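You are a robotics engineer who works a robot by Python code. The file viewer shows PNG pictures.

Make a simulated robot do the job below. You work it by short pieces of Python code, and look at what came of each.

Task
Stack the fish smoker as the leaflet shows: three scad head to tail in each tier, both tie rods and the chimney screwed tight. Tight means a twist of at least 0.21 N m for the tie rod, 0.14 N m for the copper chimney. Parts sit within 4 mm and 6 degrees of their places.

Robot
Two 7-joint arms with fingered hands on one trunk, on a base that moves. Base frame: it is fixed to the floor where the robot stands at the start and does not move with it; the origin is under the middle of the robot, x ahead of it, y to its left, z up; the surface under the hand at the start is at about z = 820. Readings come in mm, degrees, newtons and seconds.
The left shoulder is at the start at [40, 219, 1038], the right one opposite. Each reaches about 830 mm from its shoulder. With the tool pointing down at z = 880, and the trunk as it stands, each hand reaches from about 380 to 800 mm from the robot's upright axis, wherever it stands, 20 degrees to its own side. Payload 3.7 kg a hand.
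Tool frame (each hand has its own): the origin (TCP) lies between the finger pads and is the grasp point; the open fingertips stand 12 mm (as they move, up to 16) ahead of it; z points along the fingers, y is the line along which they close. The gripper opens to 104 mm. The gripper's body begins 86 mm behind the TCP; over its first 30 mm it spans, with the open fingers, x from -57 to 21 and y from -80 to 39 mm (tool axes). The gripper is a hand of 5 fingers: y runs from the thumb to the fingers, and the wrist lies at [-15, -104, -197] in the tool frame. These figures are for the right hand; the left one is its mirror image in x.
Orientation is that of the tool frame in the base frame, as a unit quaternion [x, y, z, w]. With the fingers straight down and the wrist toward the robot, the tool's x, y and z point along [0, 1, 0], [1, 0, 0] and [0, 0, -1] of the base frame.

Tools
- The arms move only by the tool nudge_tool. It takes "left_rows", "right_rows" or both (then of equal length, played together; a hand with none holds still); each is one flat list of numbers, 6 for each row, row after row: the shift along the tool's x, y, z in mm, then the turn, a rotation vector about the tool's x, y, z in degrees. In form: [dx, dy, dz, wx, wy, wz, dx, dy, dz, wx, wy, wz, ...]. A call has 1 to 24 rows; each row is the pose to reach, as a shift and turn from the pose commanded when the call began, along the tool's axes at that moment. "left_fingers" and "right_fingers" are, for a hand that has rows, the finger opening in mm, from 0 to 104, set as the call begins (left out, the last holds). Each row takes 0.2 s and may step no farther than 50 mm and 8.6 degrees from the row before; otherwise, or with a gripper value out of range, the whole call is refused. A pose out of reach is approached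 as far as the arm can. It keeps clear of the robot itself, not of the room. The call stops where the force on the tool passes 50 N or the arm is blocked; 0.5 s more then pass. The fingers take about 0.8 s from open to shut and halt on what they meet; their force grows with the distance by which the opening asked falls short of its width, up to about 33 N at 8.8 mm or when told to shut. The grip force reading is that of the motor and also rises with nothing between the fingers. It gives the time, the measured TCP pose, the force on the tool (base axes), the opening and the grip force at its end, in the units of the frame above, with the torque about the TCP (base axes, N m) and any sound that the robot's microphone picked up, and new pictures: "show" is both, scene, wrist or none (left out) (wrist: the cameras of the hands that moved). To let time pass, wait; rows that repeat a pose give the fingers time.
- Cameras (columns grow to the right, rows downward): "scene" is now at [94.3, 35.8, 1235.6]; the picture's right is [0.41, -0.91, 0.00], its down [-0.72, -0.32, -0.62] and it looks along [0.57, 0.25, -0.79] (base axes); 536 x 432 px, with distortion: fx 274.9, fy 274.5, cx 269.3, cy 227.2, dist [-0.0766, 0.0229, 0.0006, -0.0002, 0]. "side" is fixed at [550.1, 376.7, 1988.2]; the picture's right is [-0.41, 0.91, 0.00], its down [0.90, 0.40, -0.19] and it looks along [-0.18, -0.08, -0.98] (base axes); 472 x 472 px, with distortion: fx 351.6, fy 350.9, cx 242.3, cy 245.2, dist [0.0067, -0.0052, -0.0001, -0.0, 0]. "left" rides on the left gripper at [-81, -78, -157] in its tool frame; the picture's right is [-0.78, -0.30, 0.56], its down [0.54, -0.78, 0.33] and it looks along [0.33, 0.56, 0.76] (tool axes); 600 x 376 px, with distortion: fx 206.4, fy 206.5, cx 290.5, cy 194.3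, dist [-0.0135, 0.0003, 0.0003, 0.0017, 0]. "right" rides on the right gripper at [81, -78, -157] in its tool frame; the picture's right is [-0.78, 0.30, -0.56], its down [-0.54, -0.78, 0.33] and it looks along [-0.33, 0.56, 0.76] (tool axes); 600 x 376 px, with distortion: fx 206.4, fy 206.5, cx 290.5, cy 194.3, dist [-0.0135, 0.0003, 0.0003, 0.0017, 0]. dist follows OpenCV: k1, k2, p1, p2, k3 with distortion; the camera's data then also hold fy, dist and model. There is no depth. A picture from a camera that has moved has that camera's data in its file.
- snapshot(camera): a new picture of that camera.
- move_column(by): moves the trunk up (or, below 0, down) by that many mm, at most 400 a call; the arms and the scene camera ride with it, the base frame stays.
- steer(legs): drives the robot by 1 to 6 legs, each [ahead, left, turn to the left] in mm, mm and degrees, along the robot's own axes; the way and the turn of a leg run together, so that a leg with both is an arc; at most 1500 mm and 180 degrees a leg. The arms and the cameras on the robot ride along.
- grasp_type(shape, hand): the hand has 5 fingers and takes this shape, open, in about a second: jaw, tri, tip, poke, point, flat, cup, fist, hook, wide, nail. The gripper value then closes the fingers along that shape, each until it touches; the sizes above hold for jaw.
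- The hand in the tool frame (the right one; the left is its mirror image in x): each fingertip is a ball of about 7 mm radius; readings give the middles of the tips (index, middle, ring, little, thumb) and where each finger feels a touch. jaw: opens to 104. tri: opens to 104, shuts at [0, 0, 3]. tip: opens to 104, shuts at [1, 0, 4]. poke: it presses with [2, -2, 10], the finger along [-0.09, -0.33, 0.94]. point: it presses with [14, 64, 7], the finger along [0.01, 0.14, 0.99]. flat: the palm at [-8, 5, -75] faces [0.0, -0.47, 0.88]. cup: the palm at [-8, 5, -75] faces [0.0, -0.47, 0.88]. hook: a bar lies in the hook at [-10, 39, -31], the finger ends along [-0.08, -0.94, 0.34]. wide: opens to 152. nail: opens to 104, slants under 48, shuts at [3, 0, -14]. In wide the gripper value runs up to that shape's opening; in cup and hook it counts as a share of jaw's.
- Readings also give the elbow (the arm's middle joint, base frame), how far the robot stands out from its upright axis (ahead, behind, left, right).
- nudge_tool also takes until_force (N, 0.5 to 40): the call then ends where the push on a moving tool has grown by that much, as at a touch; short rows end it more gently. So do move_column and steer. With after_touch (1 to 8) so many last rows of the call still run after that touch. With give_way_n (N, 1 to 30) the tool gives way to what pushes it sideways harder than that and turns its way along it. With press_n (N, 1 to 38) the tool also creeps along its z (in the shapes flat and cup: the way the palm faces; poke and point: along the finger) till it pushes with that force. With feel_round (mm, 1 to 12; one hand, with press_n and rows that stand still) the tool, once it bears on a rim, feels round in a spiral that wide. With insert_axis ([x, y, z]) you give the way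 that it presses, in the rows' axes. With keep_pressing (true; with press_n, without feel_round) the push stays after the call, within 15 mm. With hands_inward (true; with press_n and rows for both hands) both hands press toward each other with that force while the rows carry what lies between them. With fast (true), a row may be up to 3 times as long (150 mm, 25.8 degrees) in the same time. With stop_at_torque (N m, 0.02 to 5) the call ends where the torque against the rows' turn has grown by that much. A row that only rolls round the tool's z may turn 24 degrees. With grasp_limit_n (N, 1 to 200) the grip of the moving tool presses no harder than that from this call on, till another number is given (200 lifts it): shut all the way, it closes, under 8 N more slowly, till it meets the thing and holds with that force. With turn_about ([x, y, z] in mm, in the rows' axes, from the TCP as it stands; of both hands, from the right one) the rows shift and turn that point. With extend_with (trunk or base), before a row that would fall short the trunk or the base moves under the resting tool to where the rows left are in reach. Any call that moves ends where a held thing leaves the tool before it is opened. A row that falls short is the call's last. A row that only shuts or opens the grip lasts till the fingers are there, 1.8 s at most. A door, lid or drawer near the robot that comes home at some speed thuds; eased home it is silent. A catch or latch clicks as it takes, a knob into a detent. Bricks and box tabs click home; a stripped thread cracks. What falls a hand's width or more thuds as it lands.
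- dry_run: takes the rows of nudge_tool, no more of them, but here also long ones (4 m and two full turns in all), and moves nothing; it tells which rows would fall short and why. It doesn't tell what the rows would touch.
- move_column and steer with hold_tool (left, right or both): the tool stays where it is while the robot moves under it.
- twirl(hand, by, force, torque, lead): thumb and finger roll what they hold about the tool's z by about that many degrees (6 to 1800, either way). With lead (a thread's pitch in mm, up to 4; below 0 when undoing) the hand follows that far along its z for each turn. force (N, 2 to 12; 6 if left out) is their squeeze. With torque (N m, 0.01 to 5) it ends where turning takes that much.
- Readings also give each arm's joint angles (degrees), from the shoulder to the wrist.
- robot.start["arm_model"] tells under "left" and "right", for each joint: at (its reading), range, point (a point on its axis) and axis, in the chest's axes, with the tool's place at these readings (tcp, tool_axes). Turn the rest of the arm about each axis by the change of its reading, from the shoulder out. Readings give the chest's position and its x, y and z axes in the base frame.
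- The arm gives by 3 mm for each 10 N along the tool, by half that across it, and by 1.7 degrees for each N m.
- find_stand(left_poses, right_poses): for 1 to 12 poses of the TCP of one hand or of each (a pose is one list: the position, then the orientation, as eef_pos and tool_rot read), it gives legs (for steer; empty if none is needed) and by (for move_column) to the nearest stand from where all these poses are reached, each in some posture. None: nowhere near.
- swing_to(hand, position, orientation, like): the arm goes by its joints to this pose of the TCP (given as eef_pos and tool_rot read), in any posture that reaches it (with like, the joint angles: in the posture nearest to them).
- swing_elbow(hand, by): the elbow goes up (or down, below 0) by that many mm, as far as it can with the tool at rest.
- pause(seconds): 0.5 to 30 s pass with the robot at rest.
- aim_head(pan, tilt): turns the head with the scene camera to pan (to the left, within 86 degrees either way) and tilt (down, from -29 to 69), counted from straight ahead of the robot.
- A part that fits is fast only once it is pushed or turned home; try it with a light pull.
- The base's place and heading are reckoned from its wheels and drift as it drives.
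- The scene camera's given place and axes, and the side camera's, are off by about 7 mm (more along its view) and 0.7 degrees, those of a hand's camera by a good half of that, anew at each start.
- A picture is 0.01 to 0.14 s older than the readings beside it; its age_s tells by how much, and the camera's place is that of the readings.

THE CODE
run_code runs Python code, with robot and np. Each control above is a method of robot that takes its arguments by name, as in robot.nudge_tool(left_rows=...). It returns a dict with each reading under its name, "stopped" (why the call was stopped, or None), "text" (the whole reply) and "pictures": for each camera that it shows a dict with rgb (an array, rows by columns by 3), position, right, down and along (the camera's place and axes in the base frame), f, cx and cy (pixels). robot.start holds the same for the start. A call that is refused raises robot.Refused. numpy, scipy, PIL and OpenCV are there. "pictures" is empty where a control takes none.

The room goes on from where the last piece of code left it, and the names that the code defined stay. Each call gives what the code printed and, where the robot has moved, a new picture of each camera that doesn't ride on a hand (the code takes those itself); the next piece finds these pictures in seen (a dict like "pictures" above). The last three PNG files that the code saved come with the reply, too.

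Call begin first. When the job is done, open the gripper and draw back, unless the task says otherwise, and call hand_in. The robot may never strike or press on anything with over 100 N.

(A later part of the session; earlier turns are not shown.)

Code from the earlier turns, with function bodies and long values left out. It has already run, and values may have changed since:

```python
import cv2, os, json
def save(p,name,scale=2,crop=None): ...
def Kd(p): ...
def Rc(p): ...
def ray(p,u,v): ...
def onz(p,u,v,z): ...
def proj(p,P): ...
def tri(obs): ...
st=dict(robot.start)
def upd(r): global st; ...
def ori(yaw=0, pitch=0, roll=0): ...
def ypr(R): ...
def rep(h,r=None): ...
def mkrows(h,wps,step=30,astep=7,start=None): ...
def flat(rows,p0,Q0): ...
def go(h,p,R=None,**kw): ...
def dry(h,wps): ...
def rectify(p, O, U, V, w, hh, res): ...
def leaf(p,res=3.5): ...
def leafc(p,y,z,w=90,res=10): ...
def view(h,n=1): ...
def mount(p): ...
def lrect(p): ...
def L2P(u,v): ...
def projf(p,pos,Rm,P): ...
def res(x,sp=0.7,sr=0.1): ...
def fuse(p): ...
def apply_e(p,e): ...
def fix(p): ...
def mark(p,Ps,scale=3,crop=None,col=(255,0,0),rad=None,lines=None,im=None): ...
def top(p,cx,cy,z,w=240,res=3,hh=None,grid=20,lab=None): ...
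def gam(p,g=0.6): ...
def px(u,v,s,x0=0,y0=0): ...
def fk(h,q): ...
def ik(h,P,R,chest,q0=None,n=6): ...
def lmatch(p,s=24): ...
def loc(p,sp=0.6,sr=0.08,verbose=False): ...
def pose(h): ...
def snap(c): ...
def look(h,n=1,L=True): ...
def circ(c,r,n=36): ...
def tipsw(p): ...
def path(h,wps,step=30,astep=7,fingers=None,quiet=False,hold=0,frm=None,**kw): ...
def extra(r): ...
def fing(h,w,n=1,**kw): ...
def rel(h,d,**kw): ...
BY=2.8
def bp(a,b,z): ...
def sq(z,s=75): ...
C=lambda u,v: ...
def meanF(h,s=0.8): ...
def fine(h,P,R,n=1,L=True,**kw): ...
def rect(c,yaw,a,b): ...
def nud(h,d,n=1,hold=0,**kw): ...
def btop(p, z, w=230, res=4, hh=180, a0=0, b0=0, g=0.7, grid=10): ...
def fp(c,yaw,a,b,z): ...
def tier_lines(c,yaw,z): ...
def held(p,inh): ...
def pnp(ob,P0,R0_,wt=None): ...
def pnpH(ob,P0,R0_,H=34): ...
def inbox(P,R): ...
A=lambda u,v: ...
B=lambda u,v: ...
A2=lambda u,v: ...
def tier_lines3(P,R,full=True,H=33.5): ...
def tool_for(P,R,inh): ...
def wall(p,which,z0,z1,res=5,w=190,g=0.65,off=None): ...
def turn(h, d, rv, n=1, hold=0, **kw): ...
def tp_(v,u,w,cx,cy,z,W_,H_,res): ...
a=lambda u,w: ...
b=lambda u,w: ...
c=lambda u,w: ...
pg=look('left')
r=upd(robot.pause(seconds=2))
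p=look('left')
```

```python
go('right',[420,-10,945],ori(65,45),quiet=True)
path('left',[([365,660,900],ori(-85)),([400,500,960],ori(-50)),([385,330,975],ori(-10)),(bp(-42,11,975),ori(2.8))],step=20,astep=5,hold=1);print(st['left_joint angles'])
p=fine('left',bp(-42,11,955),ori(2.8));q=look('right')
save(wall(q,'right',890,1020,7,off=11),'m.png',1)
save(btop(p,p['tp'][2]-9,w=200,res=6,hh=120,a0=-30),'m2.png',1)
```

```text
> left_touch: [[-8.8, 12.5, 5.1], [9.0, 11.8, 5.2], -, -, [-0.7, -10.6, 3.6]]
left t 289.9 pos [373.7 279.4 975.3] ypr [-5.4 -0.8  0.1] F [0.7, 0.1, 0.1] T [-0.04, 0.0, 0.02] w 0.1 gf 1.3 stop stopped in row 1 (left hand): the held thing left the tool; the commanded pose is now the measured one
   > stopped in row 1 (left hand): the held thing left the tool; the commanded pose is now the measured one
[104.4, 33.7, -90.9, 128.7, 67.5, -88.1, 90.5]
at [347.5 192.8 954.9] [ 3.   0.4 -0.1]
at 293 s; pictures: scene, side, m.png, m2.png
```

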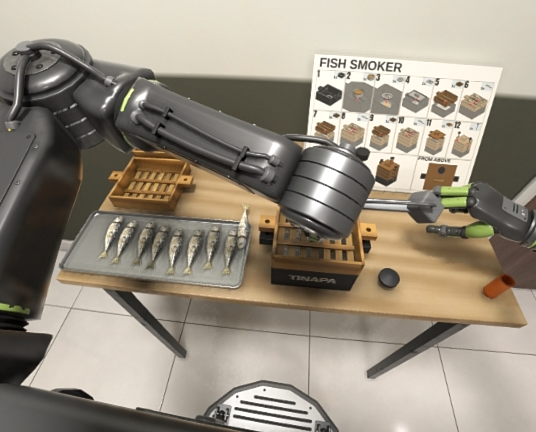

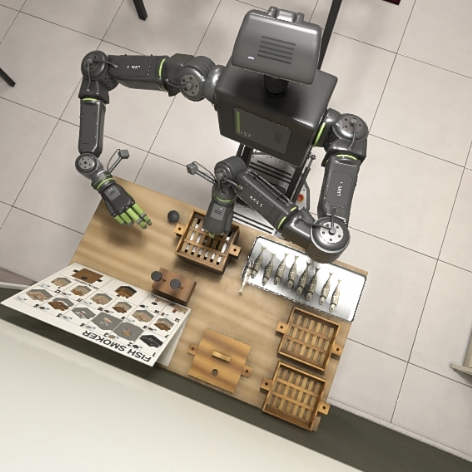

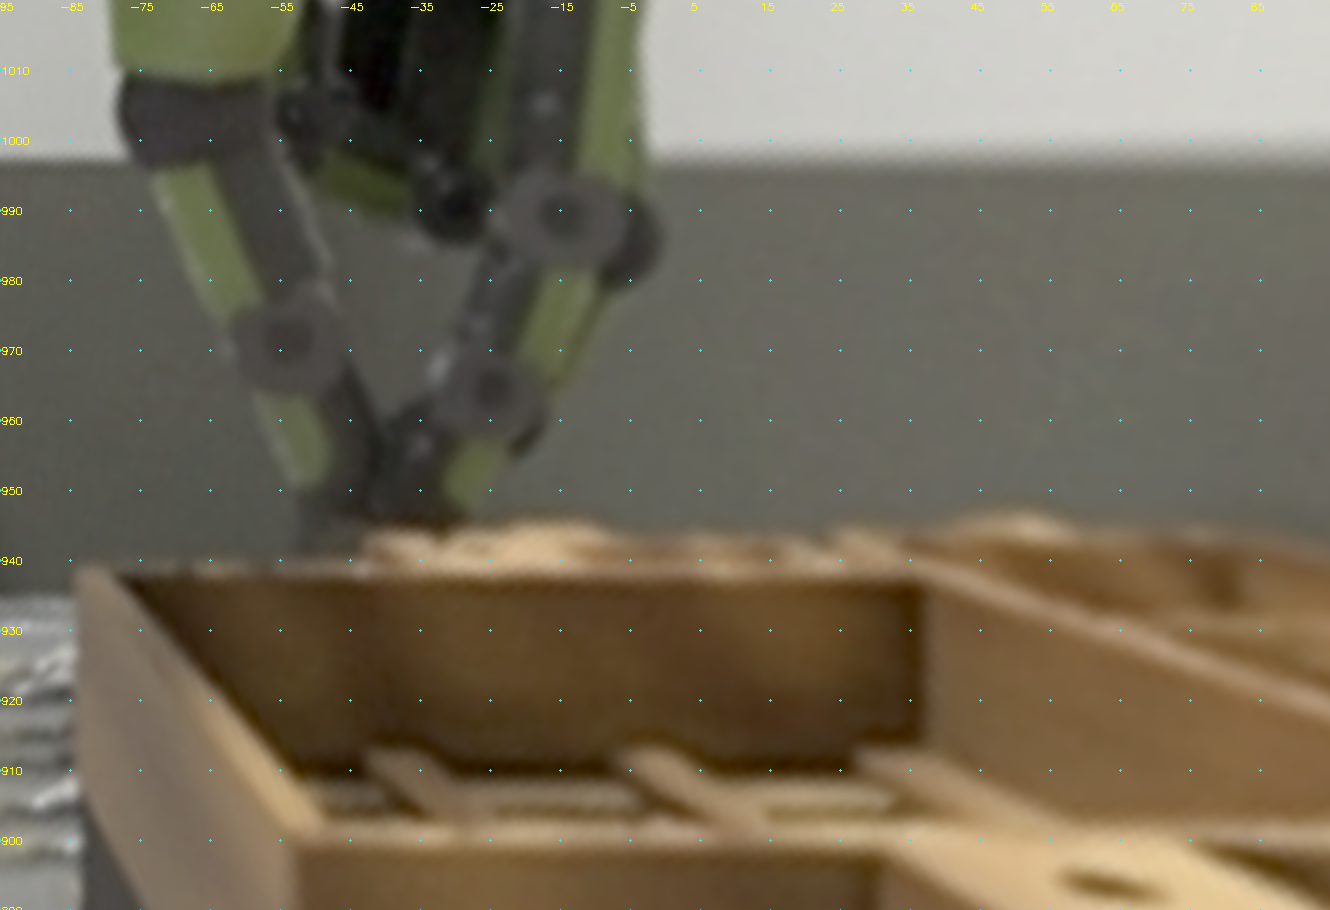

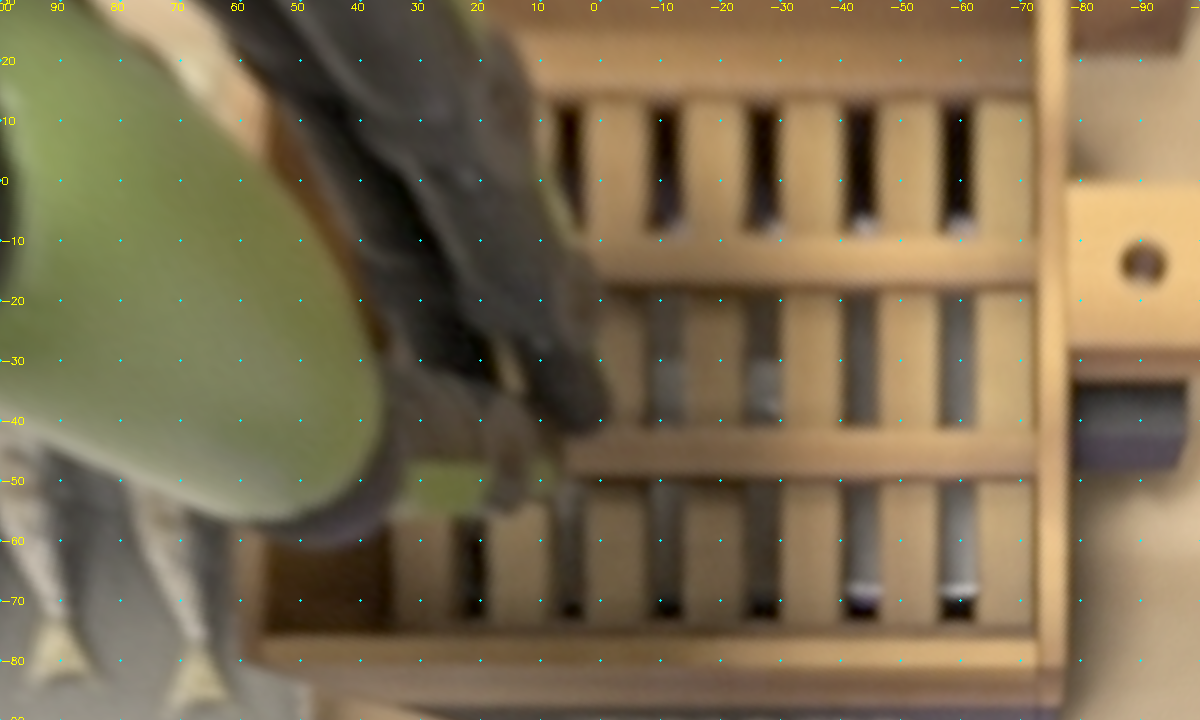

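```python
go('right',[420,-20,1010],ori(60,20),quiet=True)
path('left',[([370,250,1000],ori(-10)),([450,400,950],ori(-60))],hold=1,fingers=30)
p=look('left');s=loc(fix(snap('scene')),3,0.3)
save(mark(p,[],3),'m.png',1)
save(top(p,395,390,830,180,5,hh=220,grid=10),'m2.png',1)
```

```text
left t 297.8 pos [451.1 402.  950.2] ypr [-60.3  -0.1  -0.1] F [0.4, -0.6, -0.1] T [0.0, 0.01, 0.0] w 29.8 gf 0.1 stop None
at 298 s; pictures: scene, side, m.png, m2.png
```

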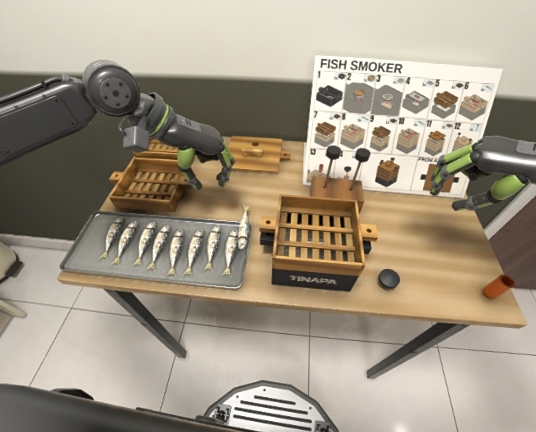

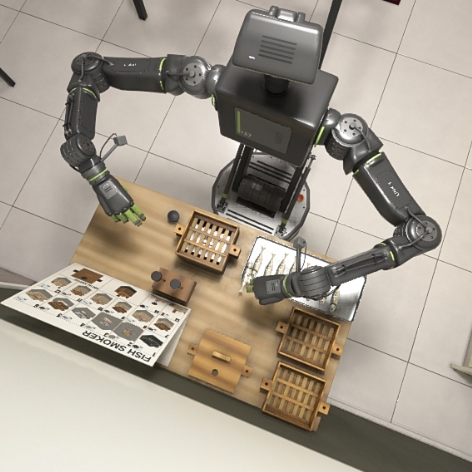

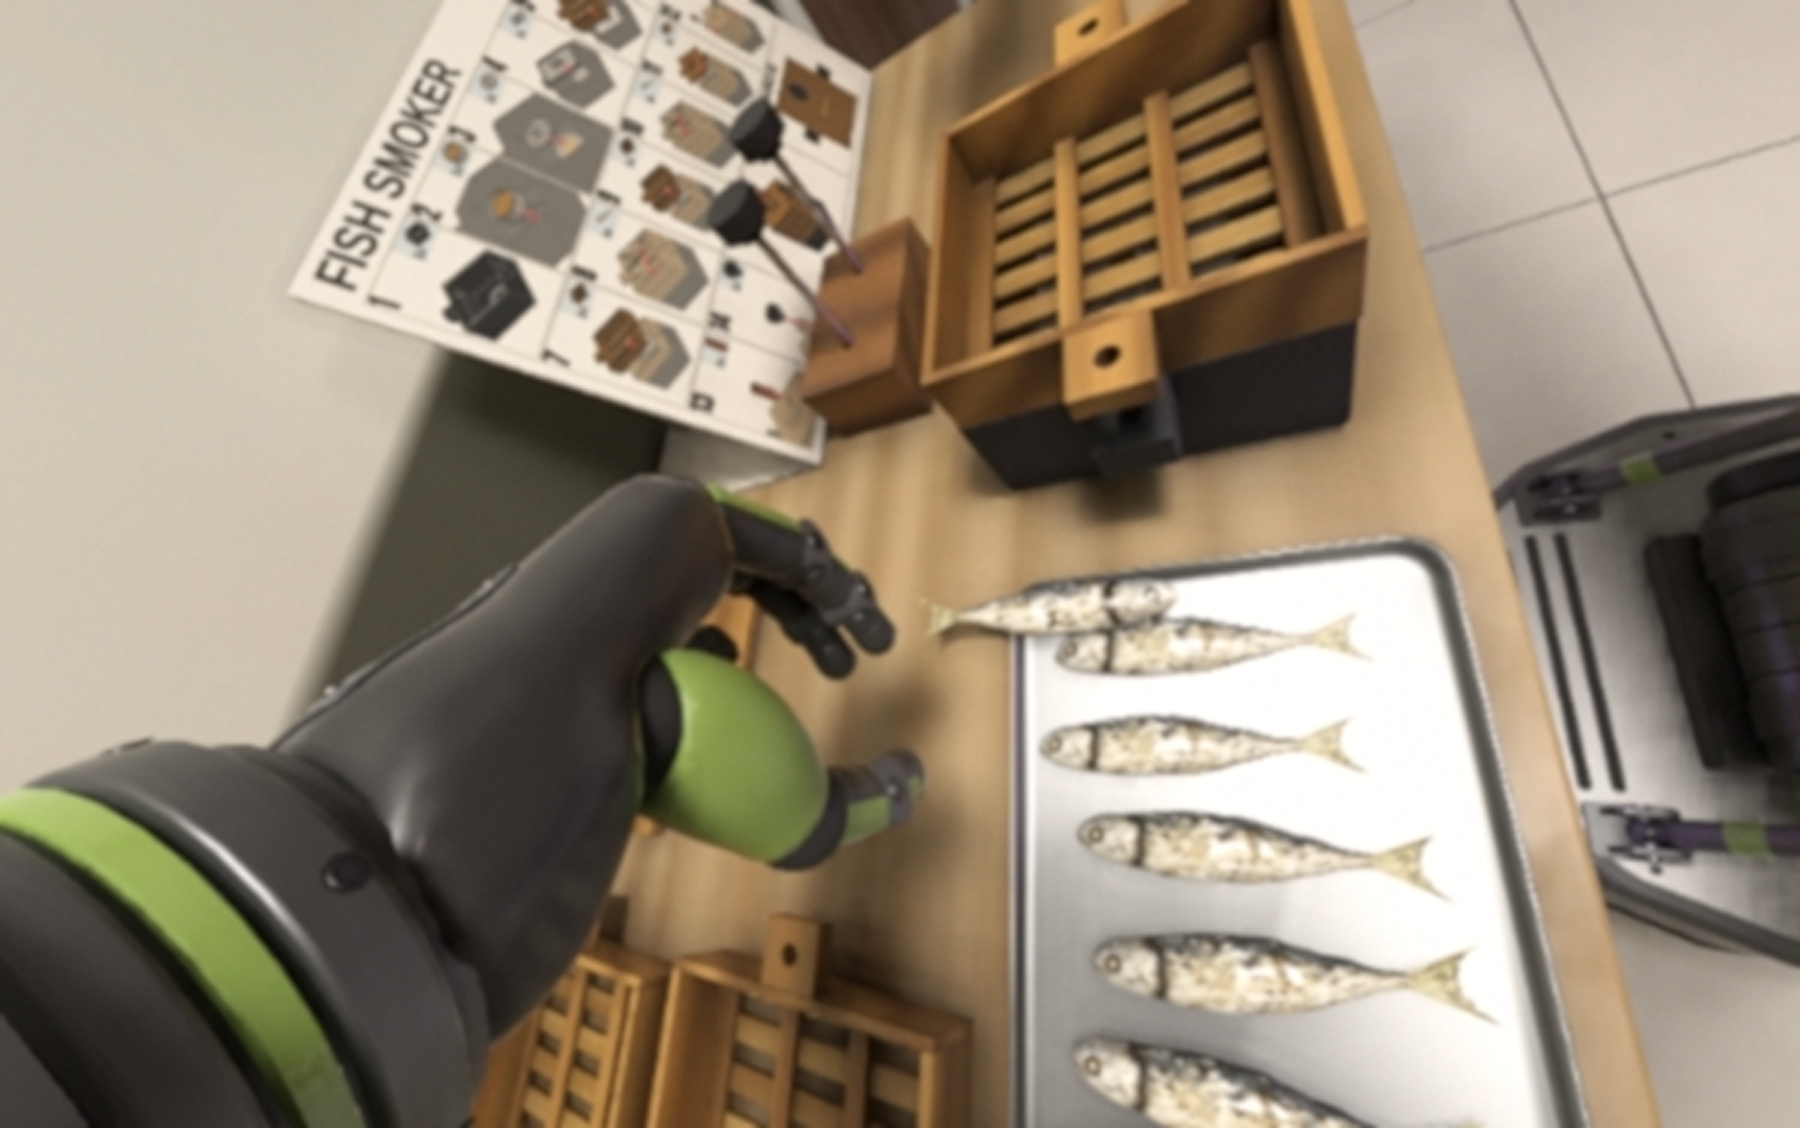

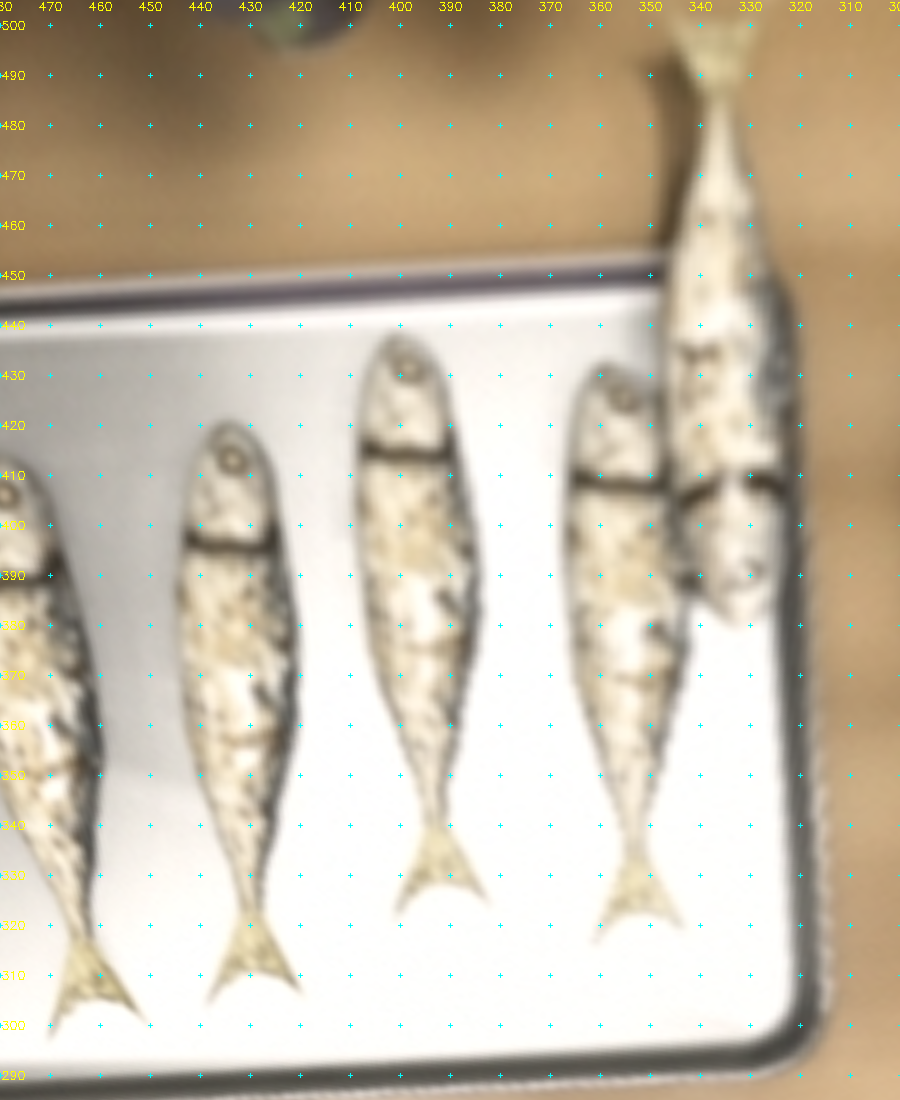

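```python
go('right',[420,-10,965],ori(65,45),quiet=True)
path('left',[([420,330,1000],ori(-20)),(bp(0,0,985),ori(2.8))],hold=1,quiet=True)
def sidev(q,hp,res=5):
    c,s=np.cos(np.radians(BY)),np.sin(np.radians(BY))
    im=rectify(gam(q,.6),hp+np.array([-70*c,-70*s,70]),[c,s,0],[0,0,-1],140,90,res).copy()
    for y in range(-60,70,10):
        cv2.putText(im,str(y),((y+70)*res-8,10),0,0.35,(255,255,0),1)
        for z in range(-10,70,10): cv2.drawMarker(im,((y+70)*res,(70-z)*res),(0,255,255) if z else (255,0,0),cv2.MARKER_CROSS,5,1)
    return im
ims=[]
for sh,ws in (('tri',(24,)),('jaw',(24,)),('tip',(24,)),('nail',(48,34,22))):
    upd(robot.grasp_type(shape=sh,hand='left'))
    for w in ws:
        upd(robot.nudge_tool(left_rows=[0.]*12,left_fingers=w));q=look('right');print(sh,w,st['left_gripper_width'],st['left_fingertips'])
        ims.append(sidev(q,pose('left')[0],4))
save(np.vstack([np.hstack(ims[:3]),np.hstack(ims[3:])]),'m.png',1)
```

```text
tri 24 23.6 [[-8.5, 18.4, 4.5], [8.6, 18.8, 2.8], [24.6, -7.0, -54.3], [35.9, -8.1, -61.9], [0.3, -20.3, 3.0]]
jaw 24 23.3 [[-6.4, 18.2, 3.7], [11.5, 18.8, 3.7], [27.1, 19.9, -0.4], [42.9, 22.0, -12.3], [0.1, -20.4, 2.6]]
tip 24 24.5 [[0.1, 18.7, 4.3], [8.3, -4.6, -47.8], [25.4, -6.6, -54.4], [36.9, -8.3, -62.1], [0.0, -20.3, 3.8]]
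nail 48 48.4 [[0.5, 30.8, -14.0], [8.5, -3.9, -47.0], [25.2, -6.4, -56.3], [37.0, -7.8, -62.3], [-1.0, -32.2, -14.1]]
nail 34 34.5 [[-1.8, 23.8, -13.6], [8.5, -3.9, -47.0], [25.0, -6.9, -55.0], [35.4, -7.1, -61.7], [-0.6, -24.5, -14.1]]
nail 22 21.8 [[-2.8, 17.6, -12.5], [8.5, -3.9, -47.0], [25.0, -6.9, -55.0], [37.5, -7.8, -61.0], [-2.1, -19.4, -15.1]]
at 320 s; pictures: scene, side, m.png
```

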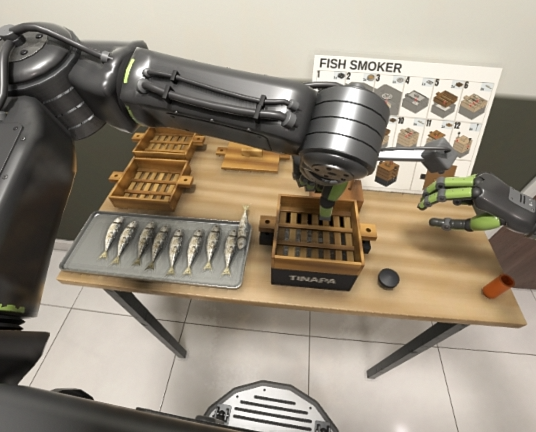

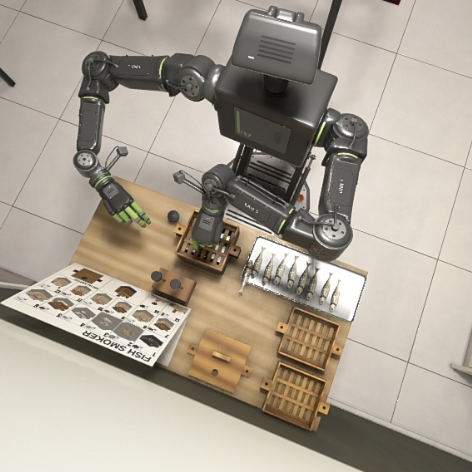

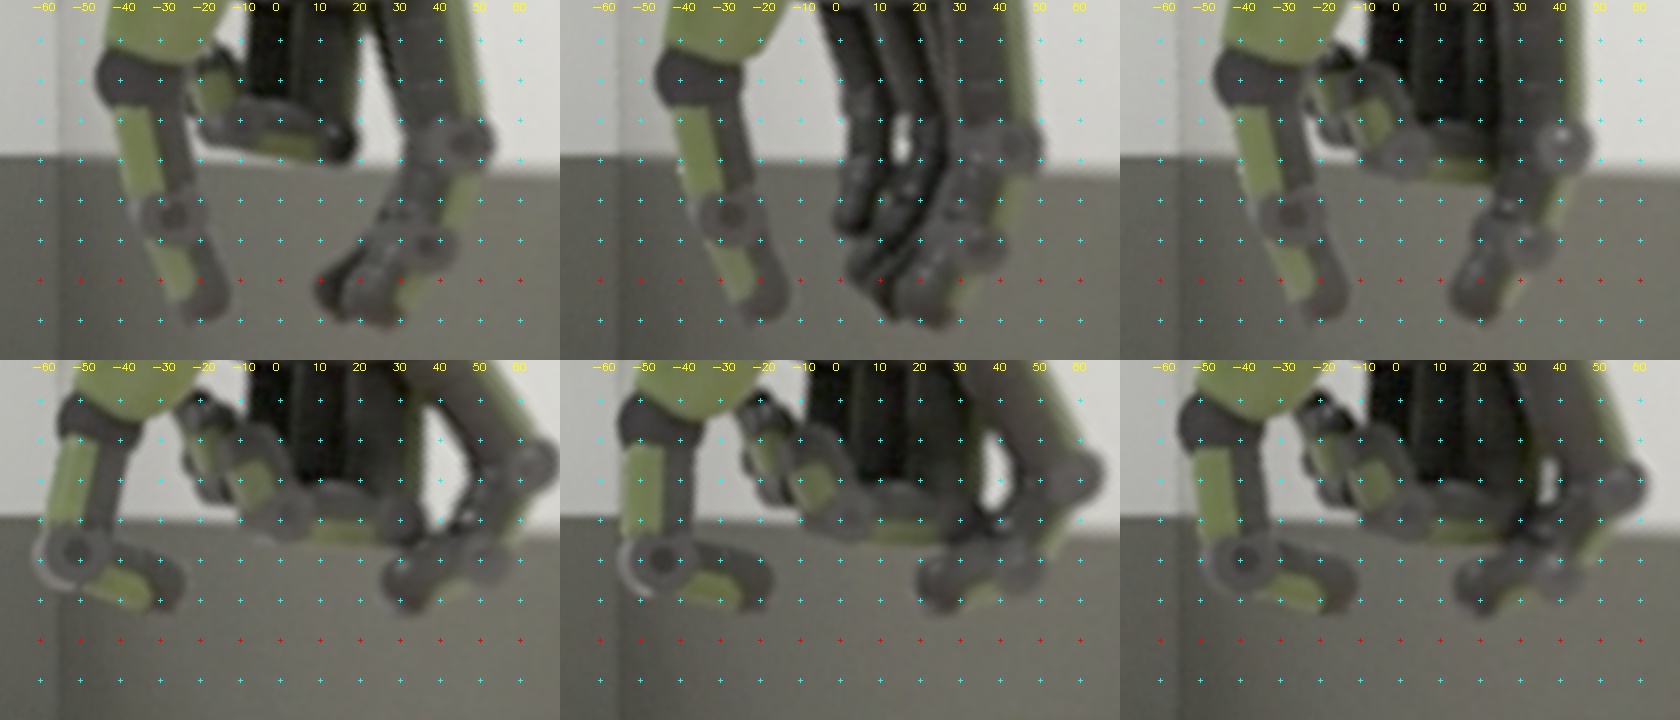

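```python
pf0=p
upd(robot.grasp_type(shape='tri',hand='left'))
go('right',[420,-20,1010],ori(60,20),quiet=True)
path('left',[([420,330,1000],ori(-20)),([540,330,930],ori(-75,35)),([545,300,900],ori(-100,45))],hold=1,fingers=10);print(st['left_joint angles'],st['left_elbow'])
pf1=look('left');print(pf1['position'])
save(mark(pf1,[],3),'m.png',1)
```

```text
left t 327.0 pos [548.  301.9 901.3] ypr [-99.9  45.1   0. ] F [-0.3, -0.3, 0.9] T [-0.01, 0.0, 0.01] w 11.0 gf 0.0 stop None
[71.3, 15.2, -60.3, 20.4, 142.2, -95.9, -99.9] [307.1, 498.3, 1021.6]
[493.  480.5 957.5]
at 328 s; pictures: scene, side, m.png
```

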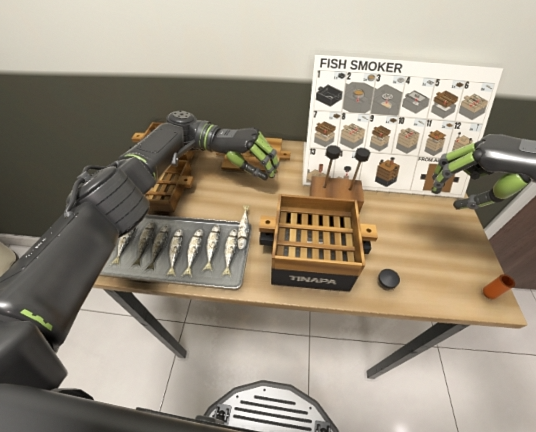

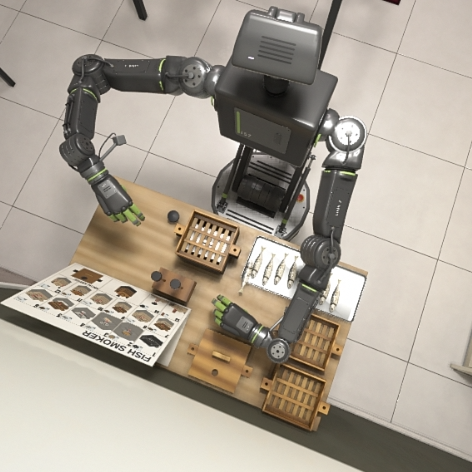

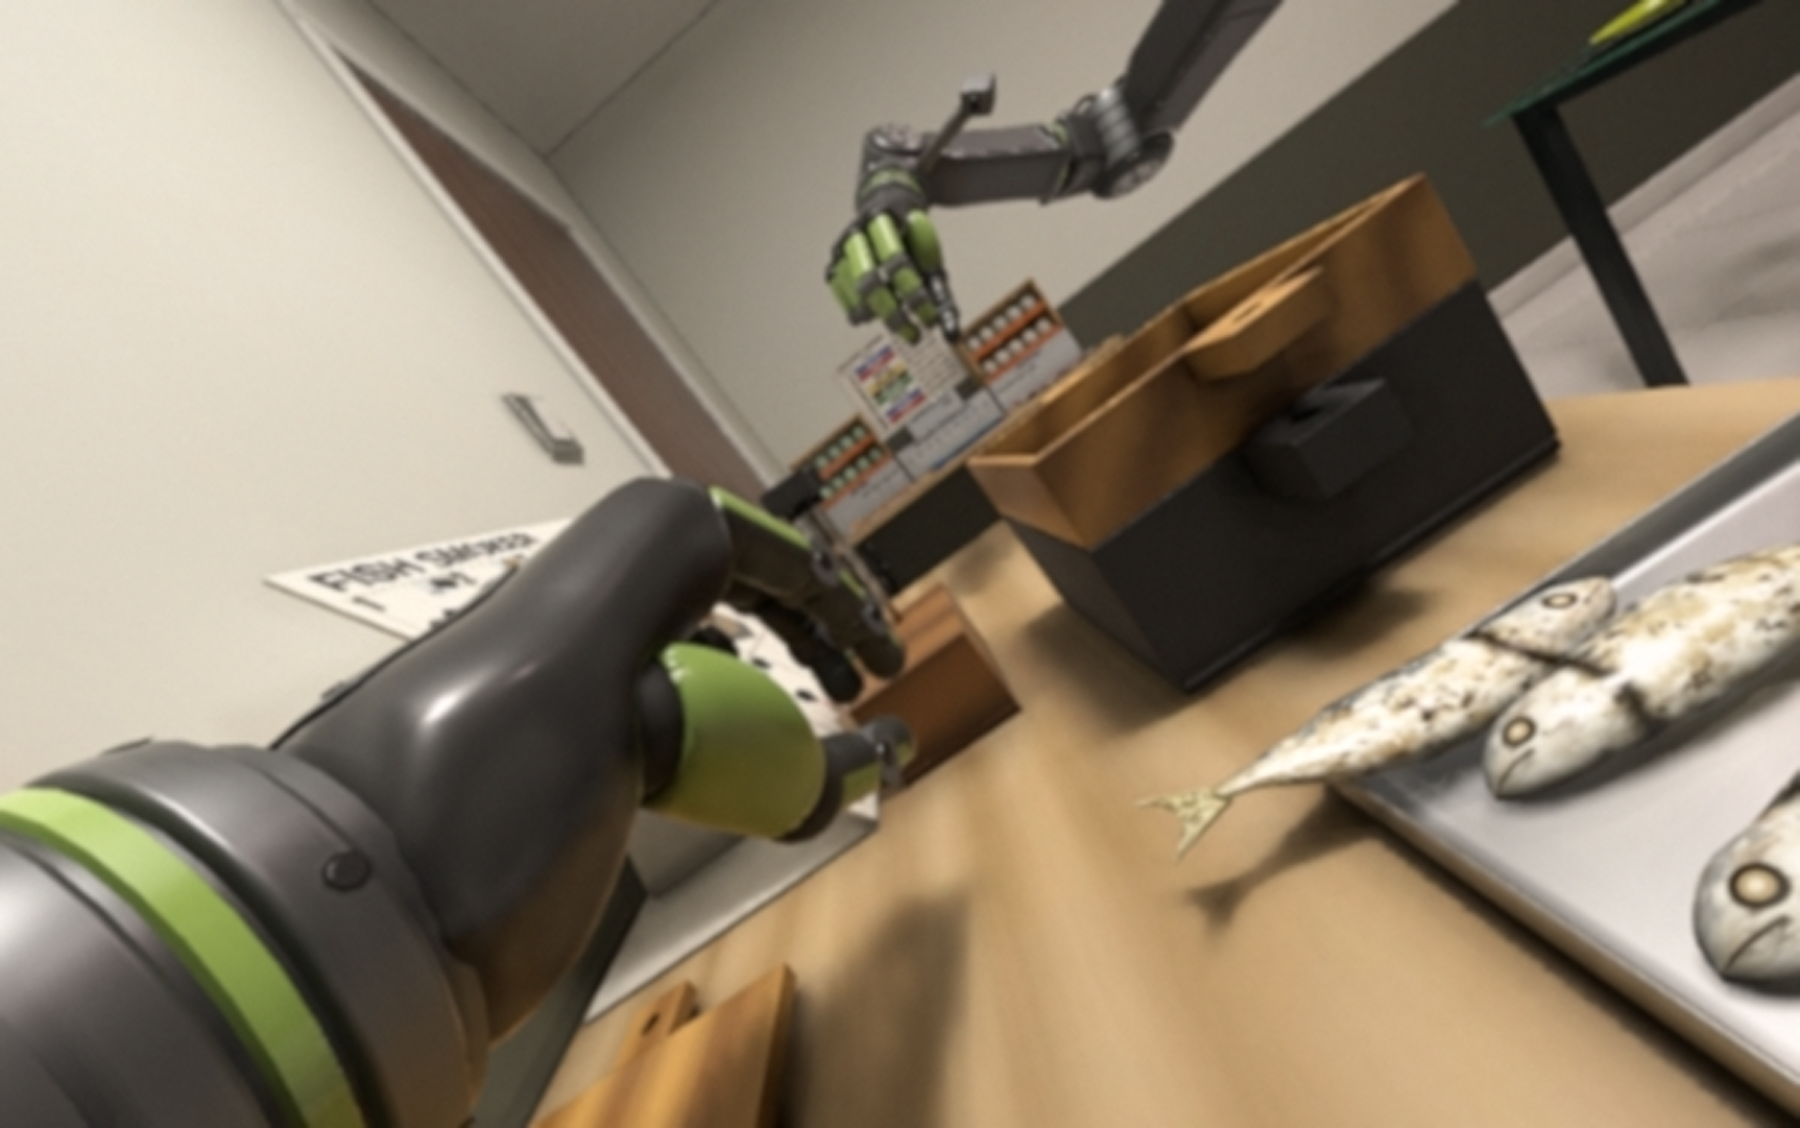

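```python
path('left',[([540,330,940],ori(-75,35)),([440,500,960],ori(-80,0)),([400,640,900],ori(-86,0))],hold=1,fingers=30)
p=look('left')
save(top(p,365,620,826,130,6,hh=160,grid=10),'m2.png',1)
```

```text
left t 332.2 pos [399.3 637.4 899. ] ypr [-85.9   0.1   0.1] F [1.1, -0.1, -0.9] T [-0.06, 0.01, 0.0] w 30.6 gf 0.0 stop None
at 333 s; pictures: scene, side, m2.png
```

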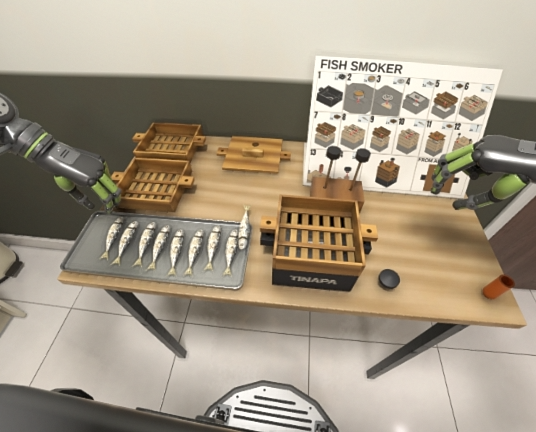

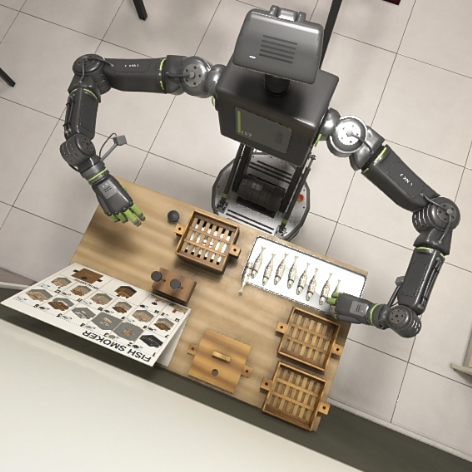

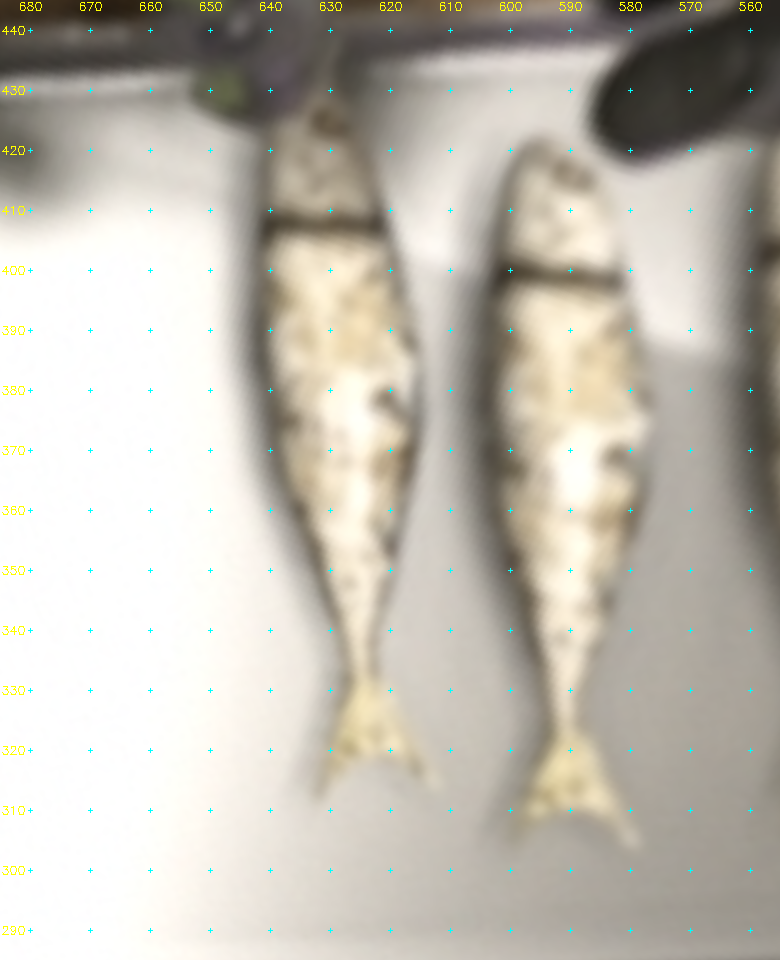

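```python
def touch(h,r=None):
    r=r or upd(robot.pause(seconds=0.5))
    return r.get(h+'_touch')
def press(h,f,n=8,d=(0,0,0),w=None,**kw):
    rows=[]
    for i in range(1,n+1): rows+=list(np.array(d,float)*min(1,i/max(1,n-2)))+[0,0,0]
    a={h+'_rows':[float(x) for x in rows]}
    if w is not None: a[h+'_fingers']=w
    r=upd(robot.nudge_tool(**a,press_n=f,**kw));print('press',pose(h)[0],st[h+'_wrist_force'],st[h+'_gripper_width'],st[h+'_finger_force'],r.get(h+'_touch'),r['stopped']);return r
go('left',[381.5,631,860],ori(-84.7,0),frm=p,quiet=True,hold=1,fingers=27)
p=fine('left',[381.5,630.5,846],ori(-84.7,0))
press('left',2,10)
press('left',2.5,14,(0,-22,0))
press('left',7,8)
press('left',7,8,w=0,grasp_limit_n=6)
nud('left',[0,0,9],3,1)
for i in range(8):
    r=nud('left',[0,10*(-1)**i,0],1,1);print(st['time_s'],st['left_gripper_width'],st['left_finger_force'],r.get('left_touch'))
    if r['stopped']: break
    r=upd(robot.pause(seconds=2))
p=look('left');save(mark(p,[],5,(230,130,430,300)),'m.png',1)
```

```text
at [381.6 631.2 846. ] [-84.7  -0.1  -0.1]
press [380.9 630.3 837.6] [0.3, -0.8, 2.2] 26.0 0.1 [None, [7.3, 35.6, 2.0], None, None, None] None
press [378.6 651.3 834.7] [-1.1, -0.2, 3.4] 25.1 0.1 [None, None, None, None, [-4.4, -24.1, 13.2]] None
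press [378.4 651.  834.2] [0.2, 0.3, 7.4] 27.6 0.0 [[-12.0, 20.8, 12.1], None, None, None, [-4.8, -25.0, 11.9]] None
press [379.7 652.1 834.7] [-0.5, 1.4, 6.8] 19.0 6.4 [[-8.3, 10.7, 5.1], [7.6, 9.4, 6.2], None, None, [-1.7, -18.8, 7.3]] None
346.5 19.1 6.6 [[-8.1, 10.1, 5.1], [8.2, 10.7, 5.6], None, None, [1.3, -13.2, 4.1]]
349.2 19.1 5.7 [[-8.2, 10.5, 5.2], [7.0, 10.2, 5.1], None, None, [1.1, -12.6, 3.8]]
351.8 19.1 6.3 [[-8.0, 10.1, 4.8], [8.3, 9.9, 4.9], None, None, [1.5, -13.0, 4.0]]
354.4 19.1 5.9 [[-8.9, 11.1, 4.6], [9.1, 9.8, 5.7], None, None, [0.0, -13.7, 4.1]]
356.9 19.1 6.1 [[-9.0, 10.8, 5.1], [9.5, 11.2, 6.0], None, None, [1.3, -12.3, 4.2]]
359.5 19.8 5.6 [[-9.4, 10.8, 4.8], [8.7, 10.1, 4.8], None, None, [1.6, -13.2, 4.5]]
362.1 19.8 5.6 [[-8.7, 10.6, 4.9], [9.0, 9.1, 4.8], None, None, [1.0, -13.0, 3.9]]
364.7 20.0 6.0 [[-9.0, 9.7, 5.4], [8.7, 9.9, 5.5], None, None, [0.3, -13.3, 4.2]]
at 367 s; pictures: scene, side, m.png
```

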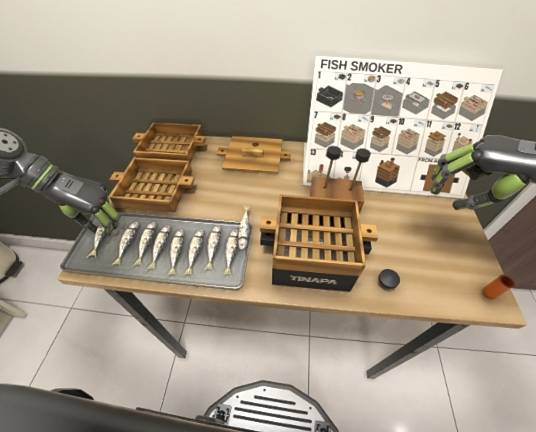

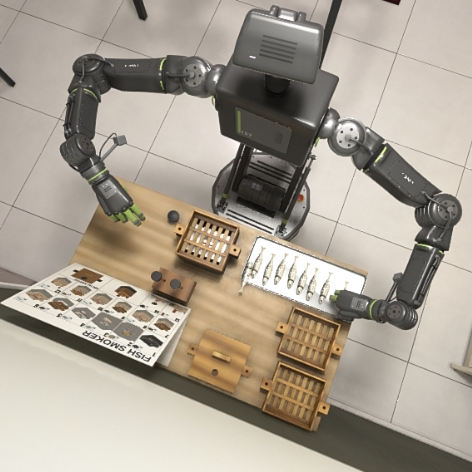

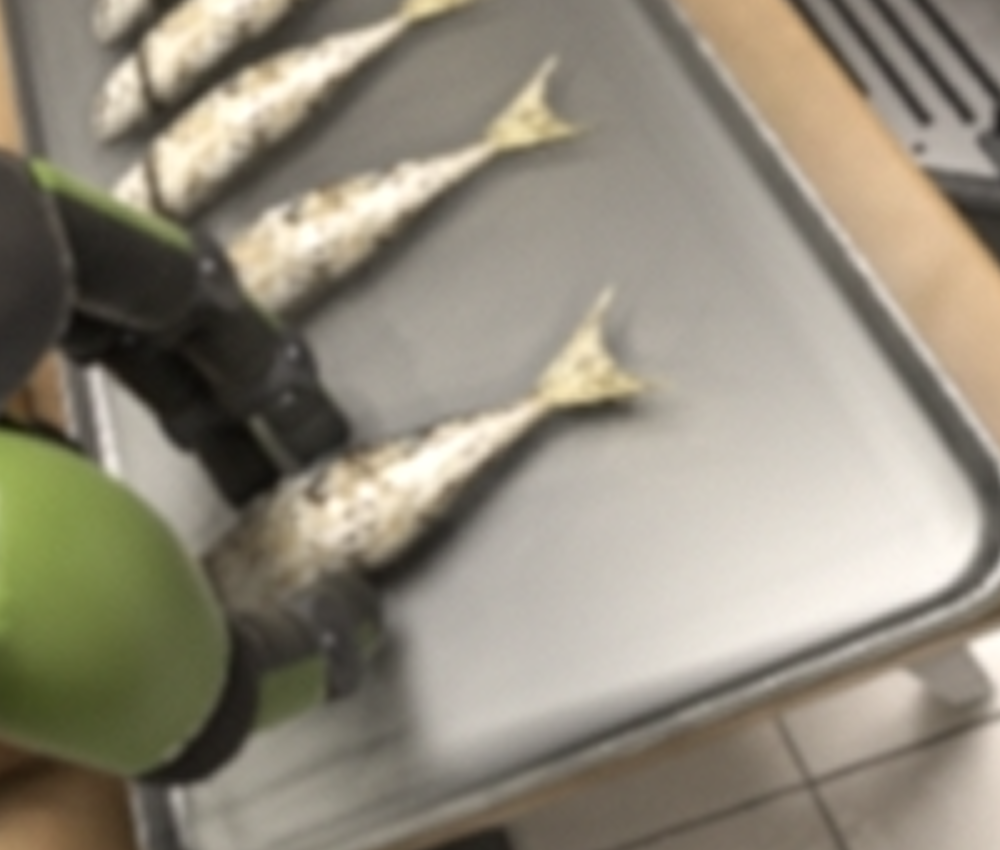

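```python
def shake(rows):
    r=upd(robot.nudge_tool(left_rows=[float(x) for x in np.ravel(rows)]));print(st['time_s'],pose('left')[0],st['left_gripper_width'],st['left_finger_force'],r.get('left_touch'),r['stopped']);return r['stopped']
tests=[[[0,0,-14,0,0,0],[0,0,0,0,0,0]]*2+[[0,0,-10,0,0,0]],
[[0,-20,0,0,0,0],[0,0,0,0,0,0]]*2,
[[-20,0,0,0,0,0],[0,0,0,0,0,0]]*2,
[[0,0,0,0,0,-8],[0,0,0,0,0,-16],[0,0,0,0,0,-24]],[[0,0,0,0,0,8],[0,0,0,0,0,16],[0,0,0,0,0,24]],
[[0,-30,0,0,0,0]],[[0,30,0,0,0,0]],[[0,0,-25,0,0,0],[0,0,0,0,0,0]]*2]
for t in tests:
    if shake(t): break
p2_=look('left');save(np.hstack([mark(p,[],4,(230,130,430,300)),mark(p2_,[],4,(230,130,430,300))]),'m.png',1)
```

```text
368.6 [378.8 652.8 850.7] 20.1 5.8 [[-7.6, 10.3, 4.9], [8.6, 10.2, 5.0], None, None, [1.4, -13.5, 3.6]] None
369.9 [379.6 652.9 851.9] 20.2 6.0 [[-8.7, 9.2, 4.5], [9.3, 9.9, 4.7], None, None, [1.5, -12.6, 3.6]] None
371.1 [379.  653.2 850.7] 20.2 6.1 [[-8.6, 9.9, 4.8], [8.0, 10.3, 4.8], None, None, [0.9, -13.5, 5.3]] None
372.3 [378.  652.1 851.3] 19.9 5.8 [[-8.2, 10.1, 4.7], [8.5, 10.3, 4.2], None, None, [0.6, -12.1, 5.0]] None
373.3 [379.2 653.9 852.8] 19.9 5.6 [[-7.5, 10.4, 5.4], [8.3, 9.2, 5.1], None, None, [1.0, -12.7, 4.8]] None
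374.0 [375.8 682.9 852.3] 19.9 6.5 [[-8.3, 10.2, 5.1], [8.2, 9.7, 4.7], None, None, [1.2, -12.7, 5.2]] None
374.7 [379.5 652.6 851.6] 19.9 6.2 [[-8.0, 10.5, 4.8], [8.5, 9.8, 4.9], None, None, [1.5, -13.2, 5.9]] None
375.8 [380.5 653.2 851.2] 19.9 5.4 [[-7.7, 10.0, 4.9], [7.8, 9.7, 4.5], None, None, [1.3, -13.1, 4.6]] None
at 376 s; pictures: scene, side, m.png
```

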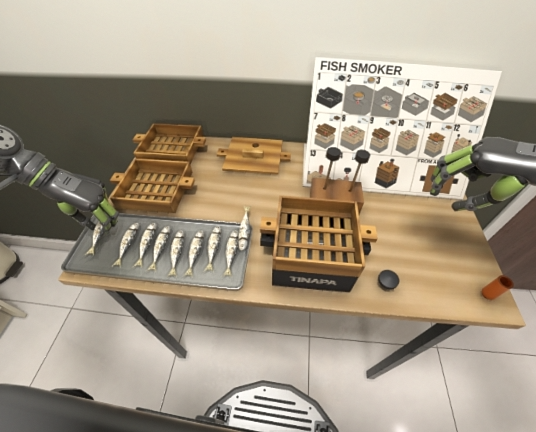

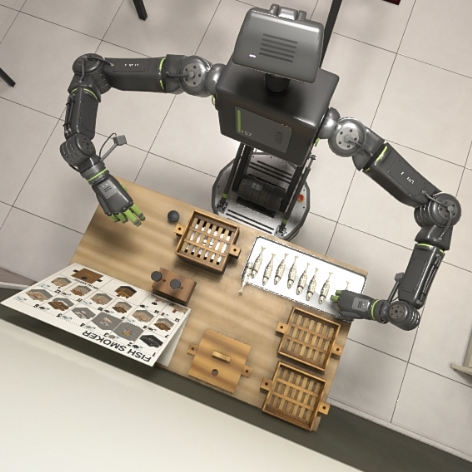

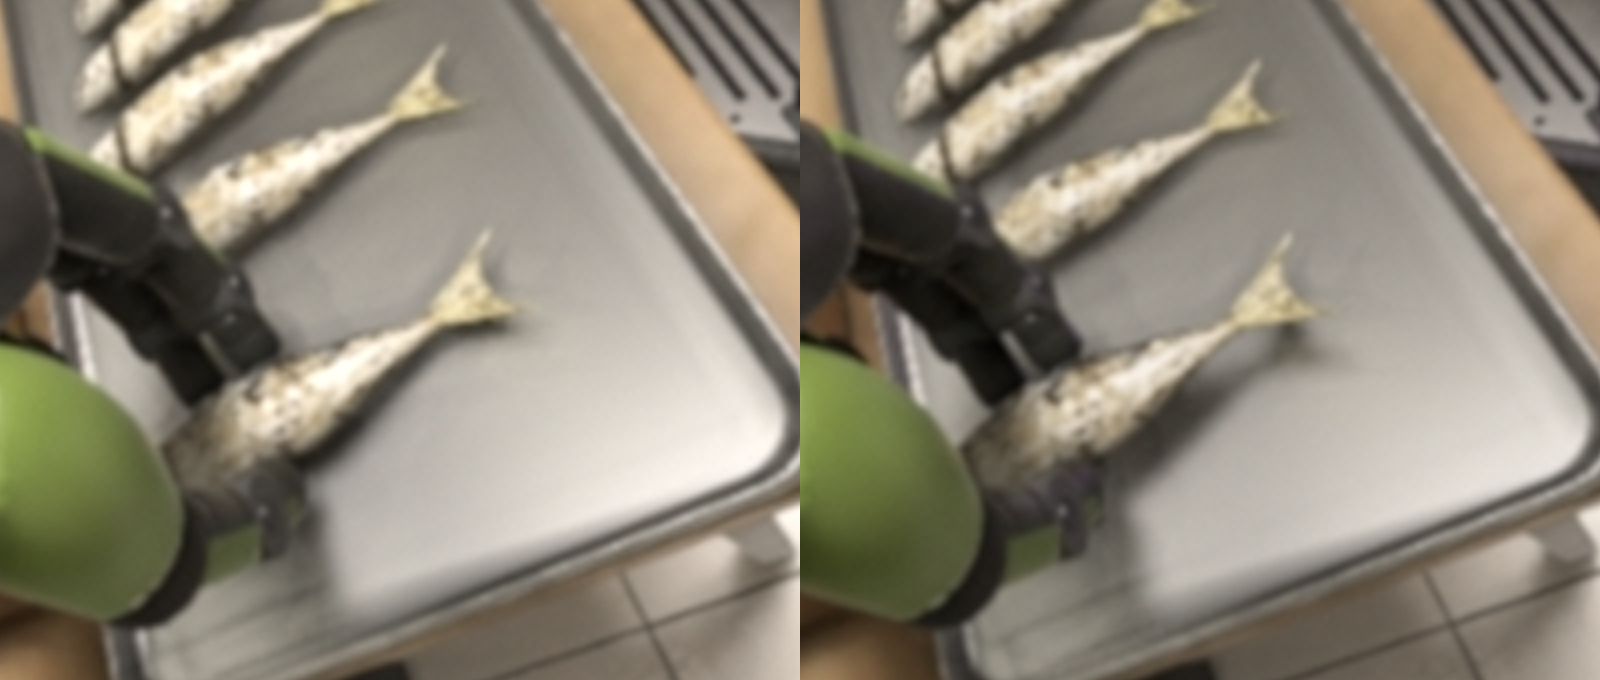

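```python
def smooth(h,wps,n=24,**kw):
    # one call, eased in and out
    fine_=mkrows(h,wps,2,0.6);p0,Q0=pose(h);fine_=[(p0,Q0)]+fine_
    t=np.linspace(0,1,n+1)[1:];ra=0.18
    v=np.minimum(np.minimum((t-0.5/n)/ra,(1-t+0.5/n)/ra),1);s=np.cumsum(v)/v.sum()
    rows=[fine_[int(round(x*(len(fine_)-1)))] for x in s]
    r=upd(robot.nudge_tool(**{h+'_rows':flat(rows,p0,Q0)},**kw));rep(h);extra(r);return r
r=smooth('left',[([378,650,868],ori(-85)),([370,450,870],ori(-8))],n=22)
if not r['stopped']: r=smooth('left',[([380,410,880],ori(0)),([378,385,950],ori(2.8)),(bp(-39,11,952),ori(2.8))],n=22)
if not r['stopped']:
    p=look('left');print(p['tp'])
    save(btop(p,p['tp'][2]-9,w=170,res=8,hh=90,a0=-35),'m2.png',1)
```

```text
left t 381.8 pos [368.6 451.  870.3] ypr [-8. -0.  0.] F [-0.7, -0.5, 0.6] T [-0.01, -0.02, 0.02] w 19.9 gf 6.2 stop None
   > left_touch: [[-8.5, 9.7, 5.3], [8.3, 10.1, 5.7], -, -, [1.3, -13.2, 4.7]]
left t 385.5 pos [361.5 273.5 951. ] ypr [ 2.7 -0.3 -0.2] F [-0.3, -0.7, 0.7] T [0.03, -0.01, -0.01] w 4.0 gf 0.0 stop stopped in row 17 (left hand): the held thing left the tool; the commanded pose is now the measured one
   > stopped in row 17 (left hand): the held thing left the tool; the commanded pose is now the measured one
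at 385 s; pictures: scene, side
```

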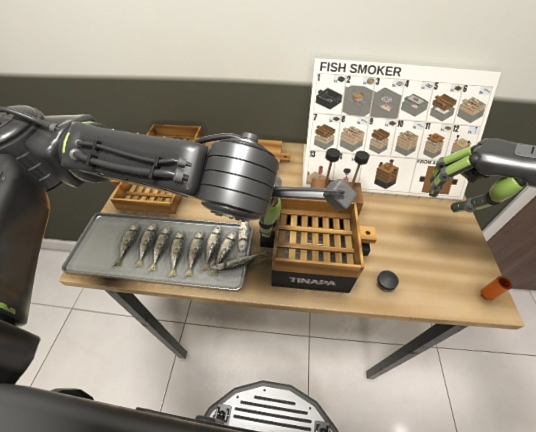

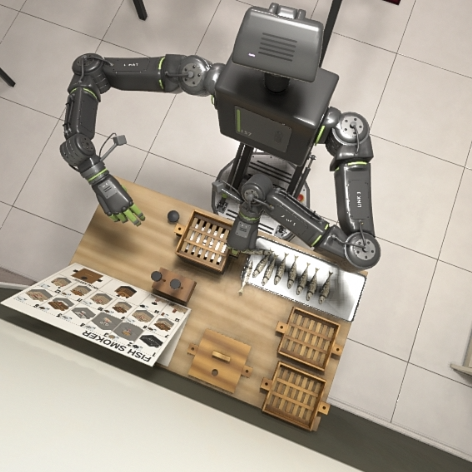

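```python
print(st['chest position'],st['left_joint angles'],st['left_elbow'],st['robot x, y, heading'])
path('left',[([370,300,985],ori(-10)),([440,400,960],ori(-50))],hold=1,fingers=30)
p=look('left');print(st['chest position'])
save(mark(p,[],3),'m.png',1)
save(top(p,395,340,830,200,5,hh=220,grid=10),'m2.png',1)
save(btop(p,925.5),'m3.png',1)
```

```text
[-26.8, 214.7, 1119.5] [90.8, 28.7, -83.9, 130.6, 58.3, -102.3, 99.3] [298.7, 566.7, 1123.5] [-29.4, 213.1, 0.2]
left t 387.7 pos [440.8 398.5 959.7] ypr [-50.   -0.2   0.2] F [-0.8, 0.0, 0.9] T [-0.02, 0.0, 0.0] w 31.1 gf 0.1 stop None
[-26.8, 214.7, 1119.6]
at 388 s; pictures: scene, side, m.png, m2.png, m3.png
```

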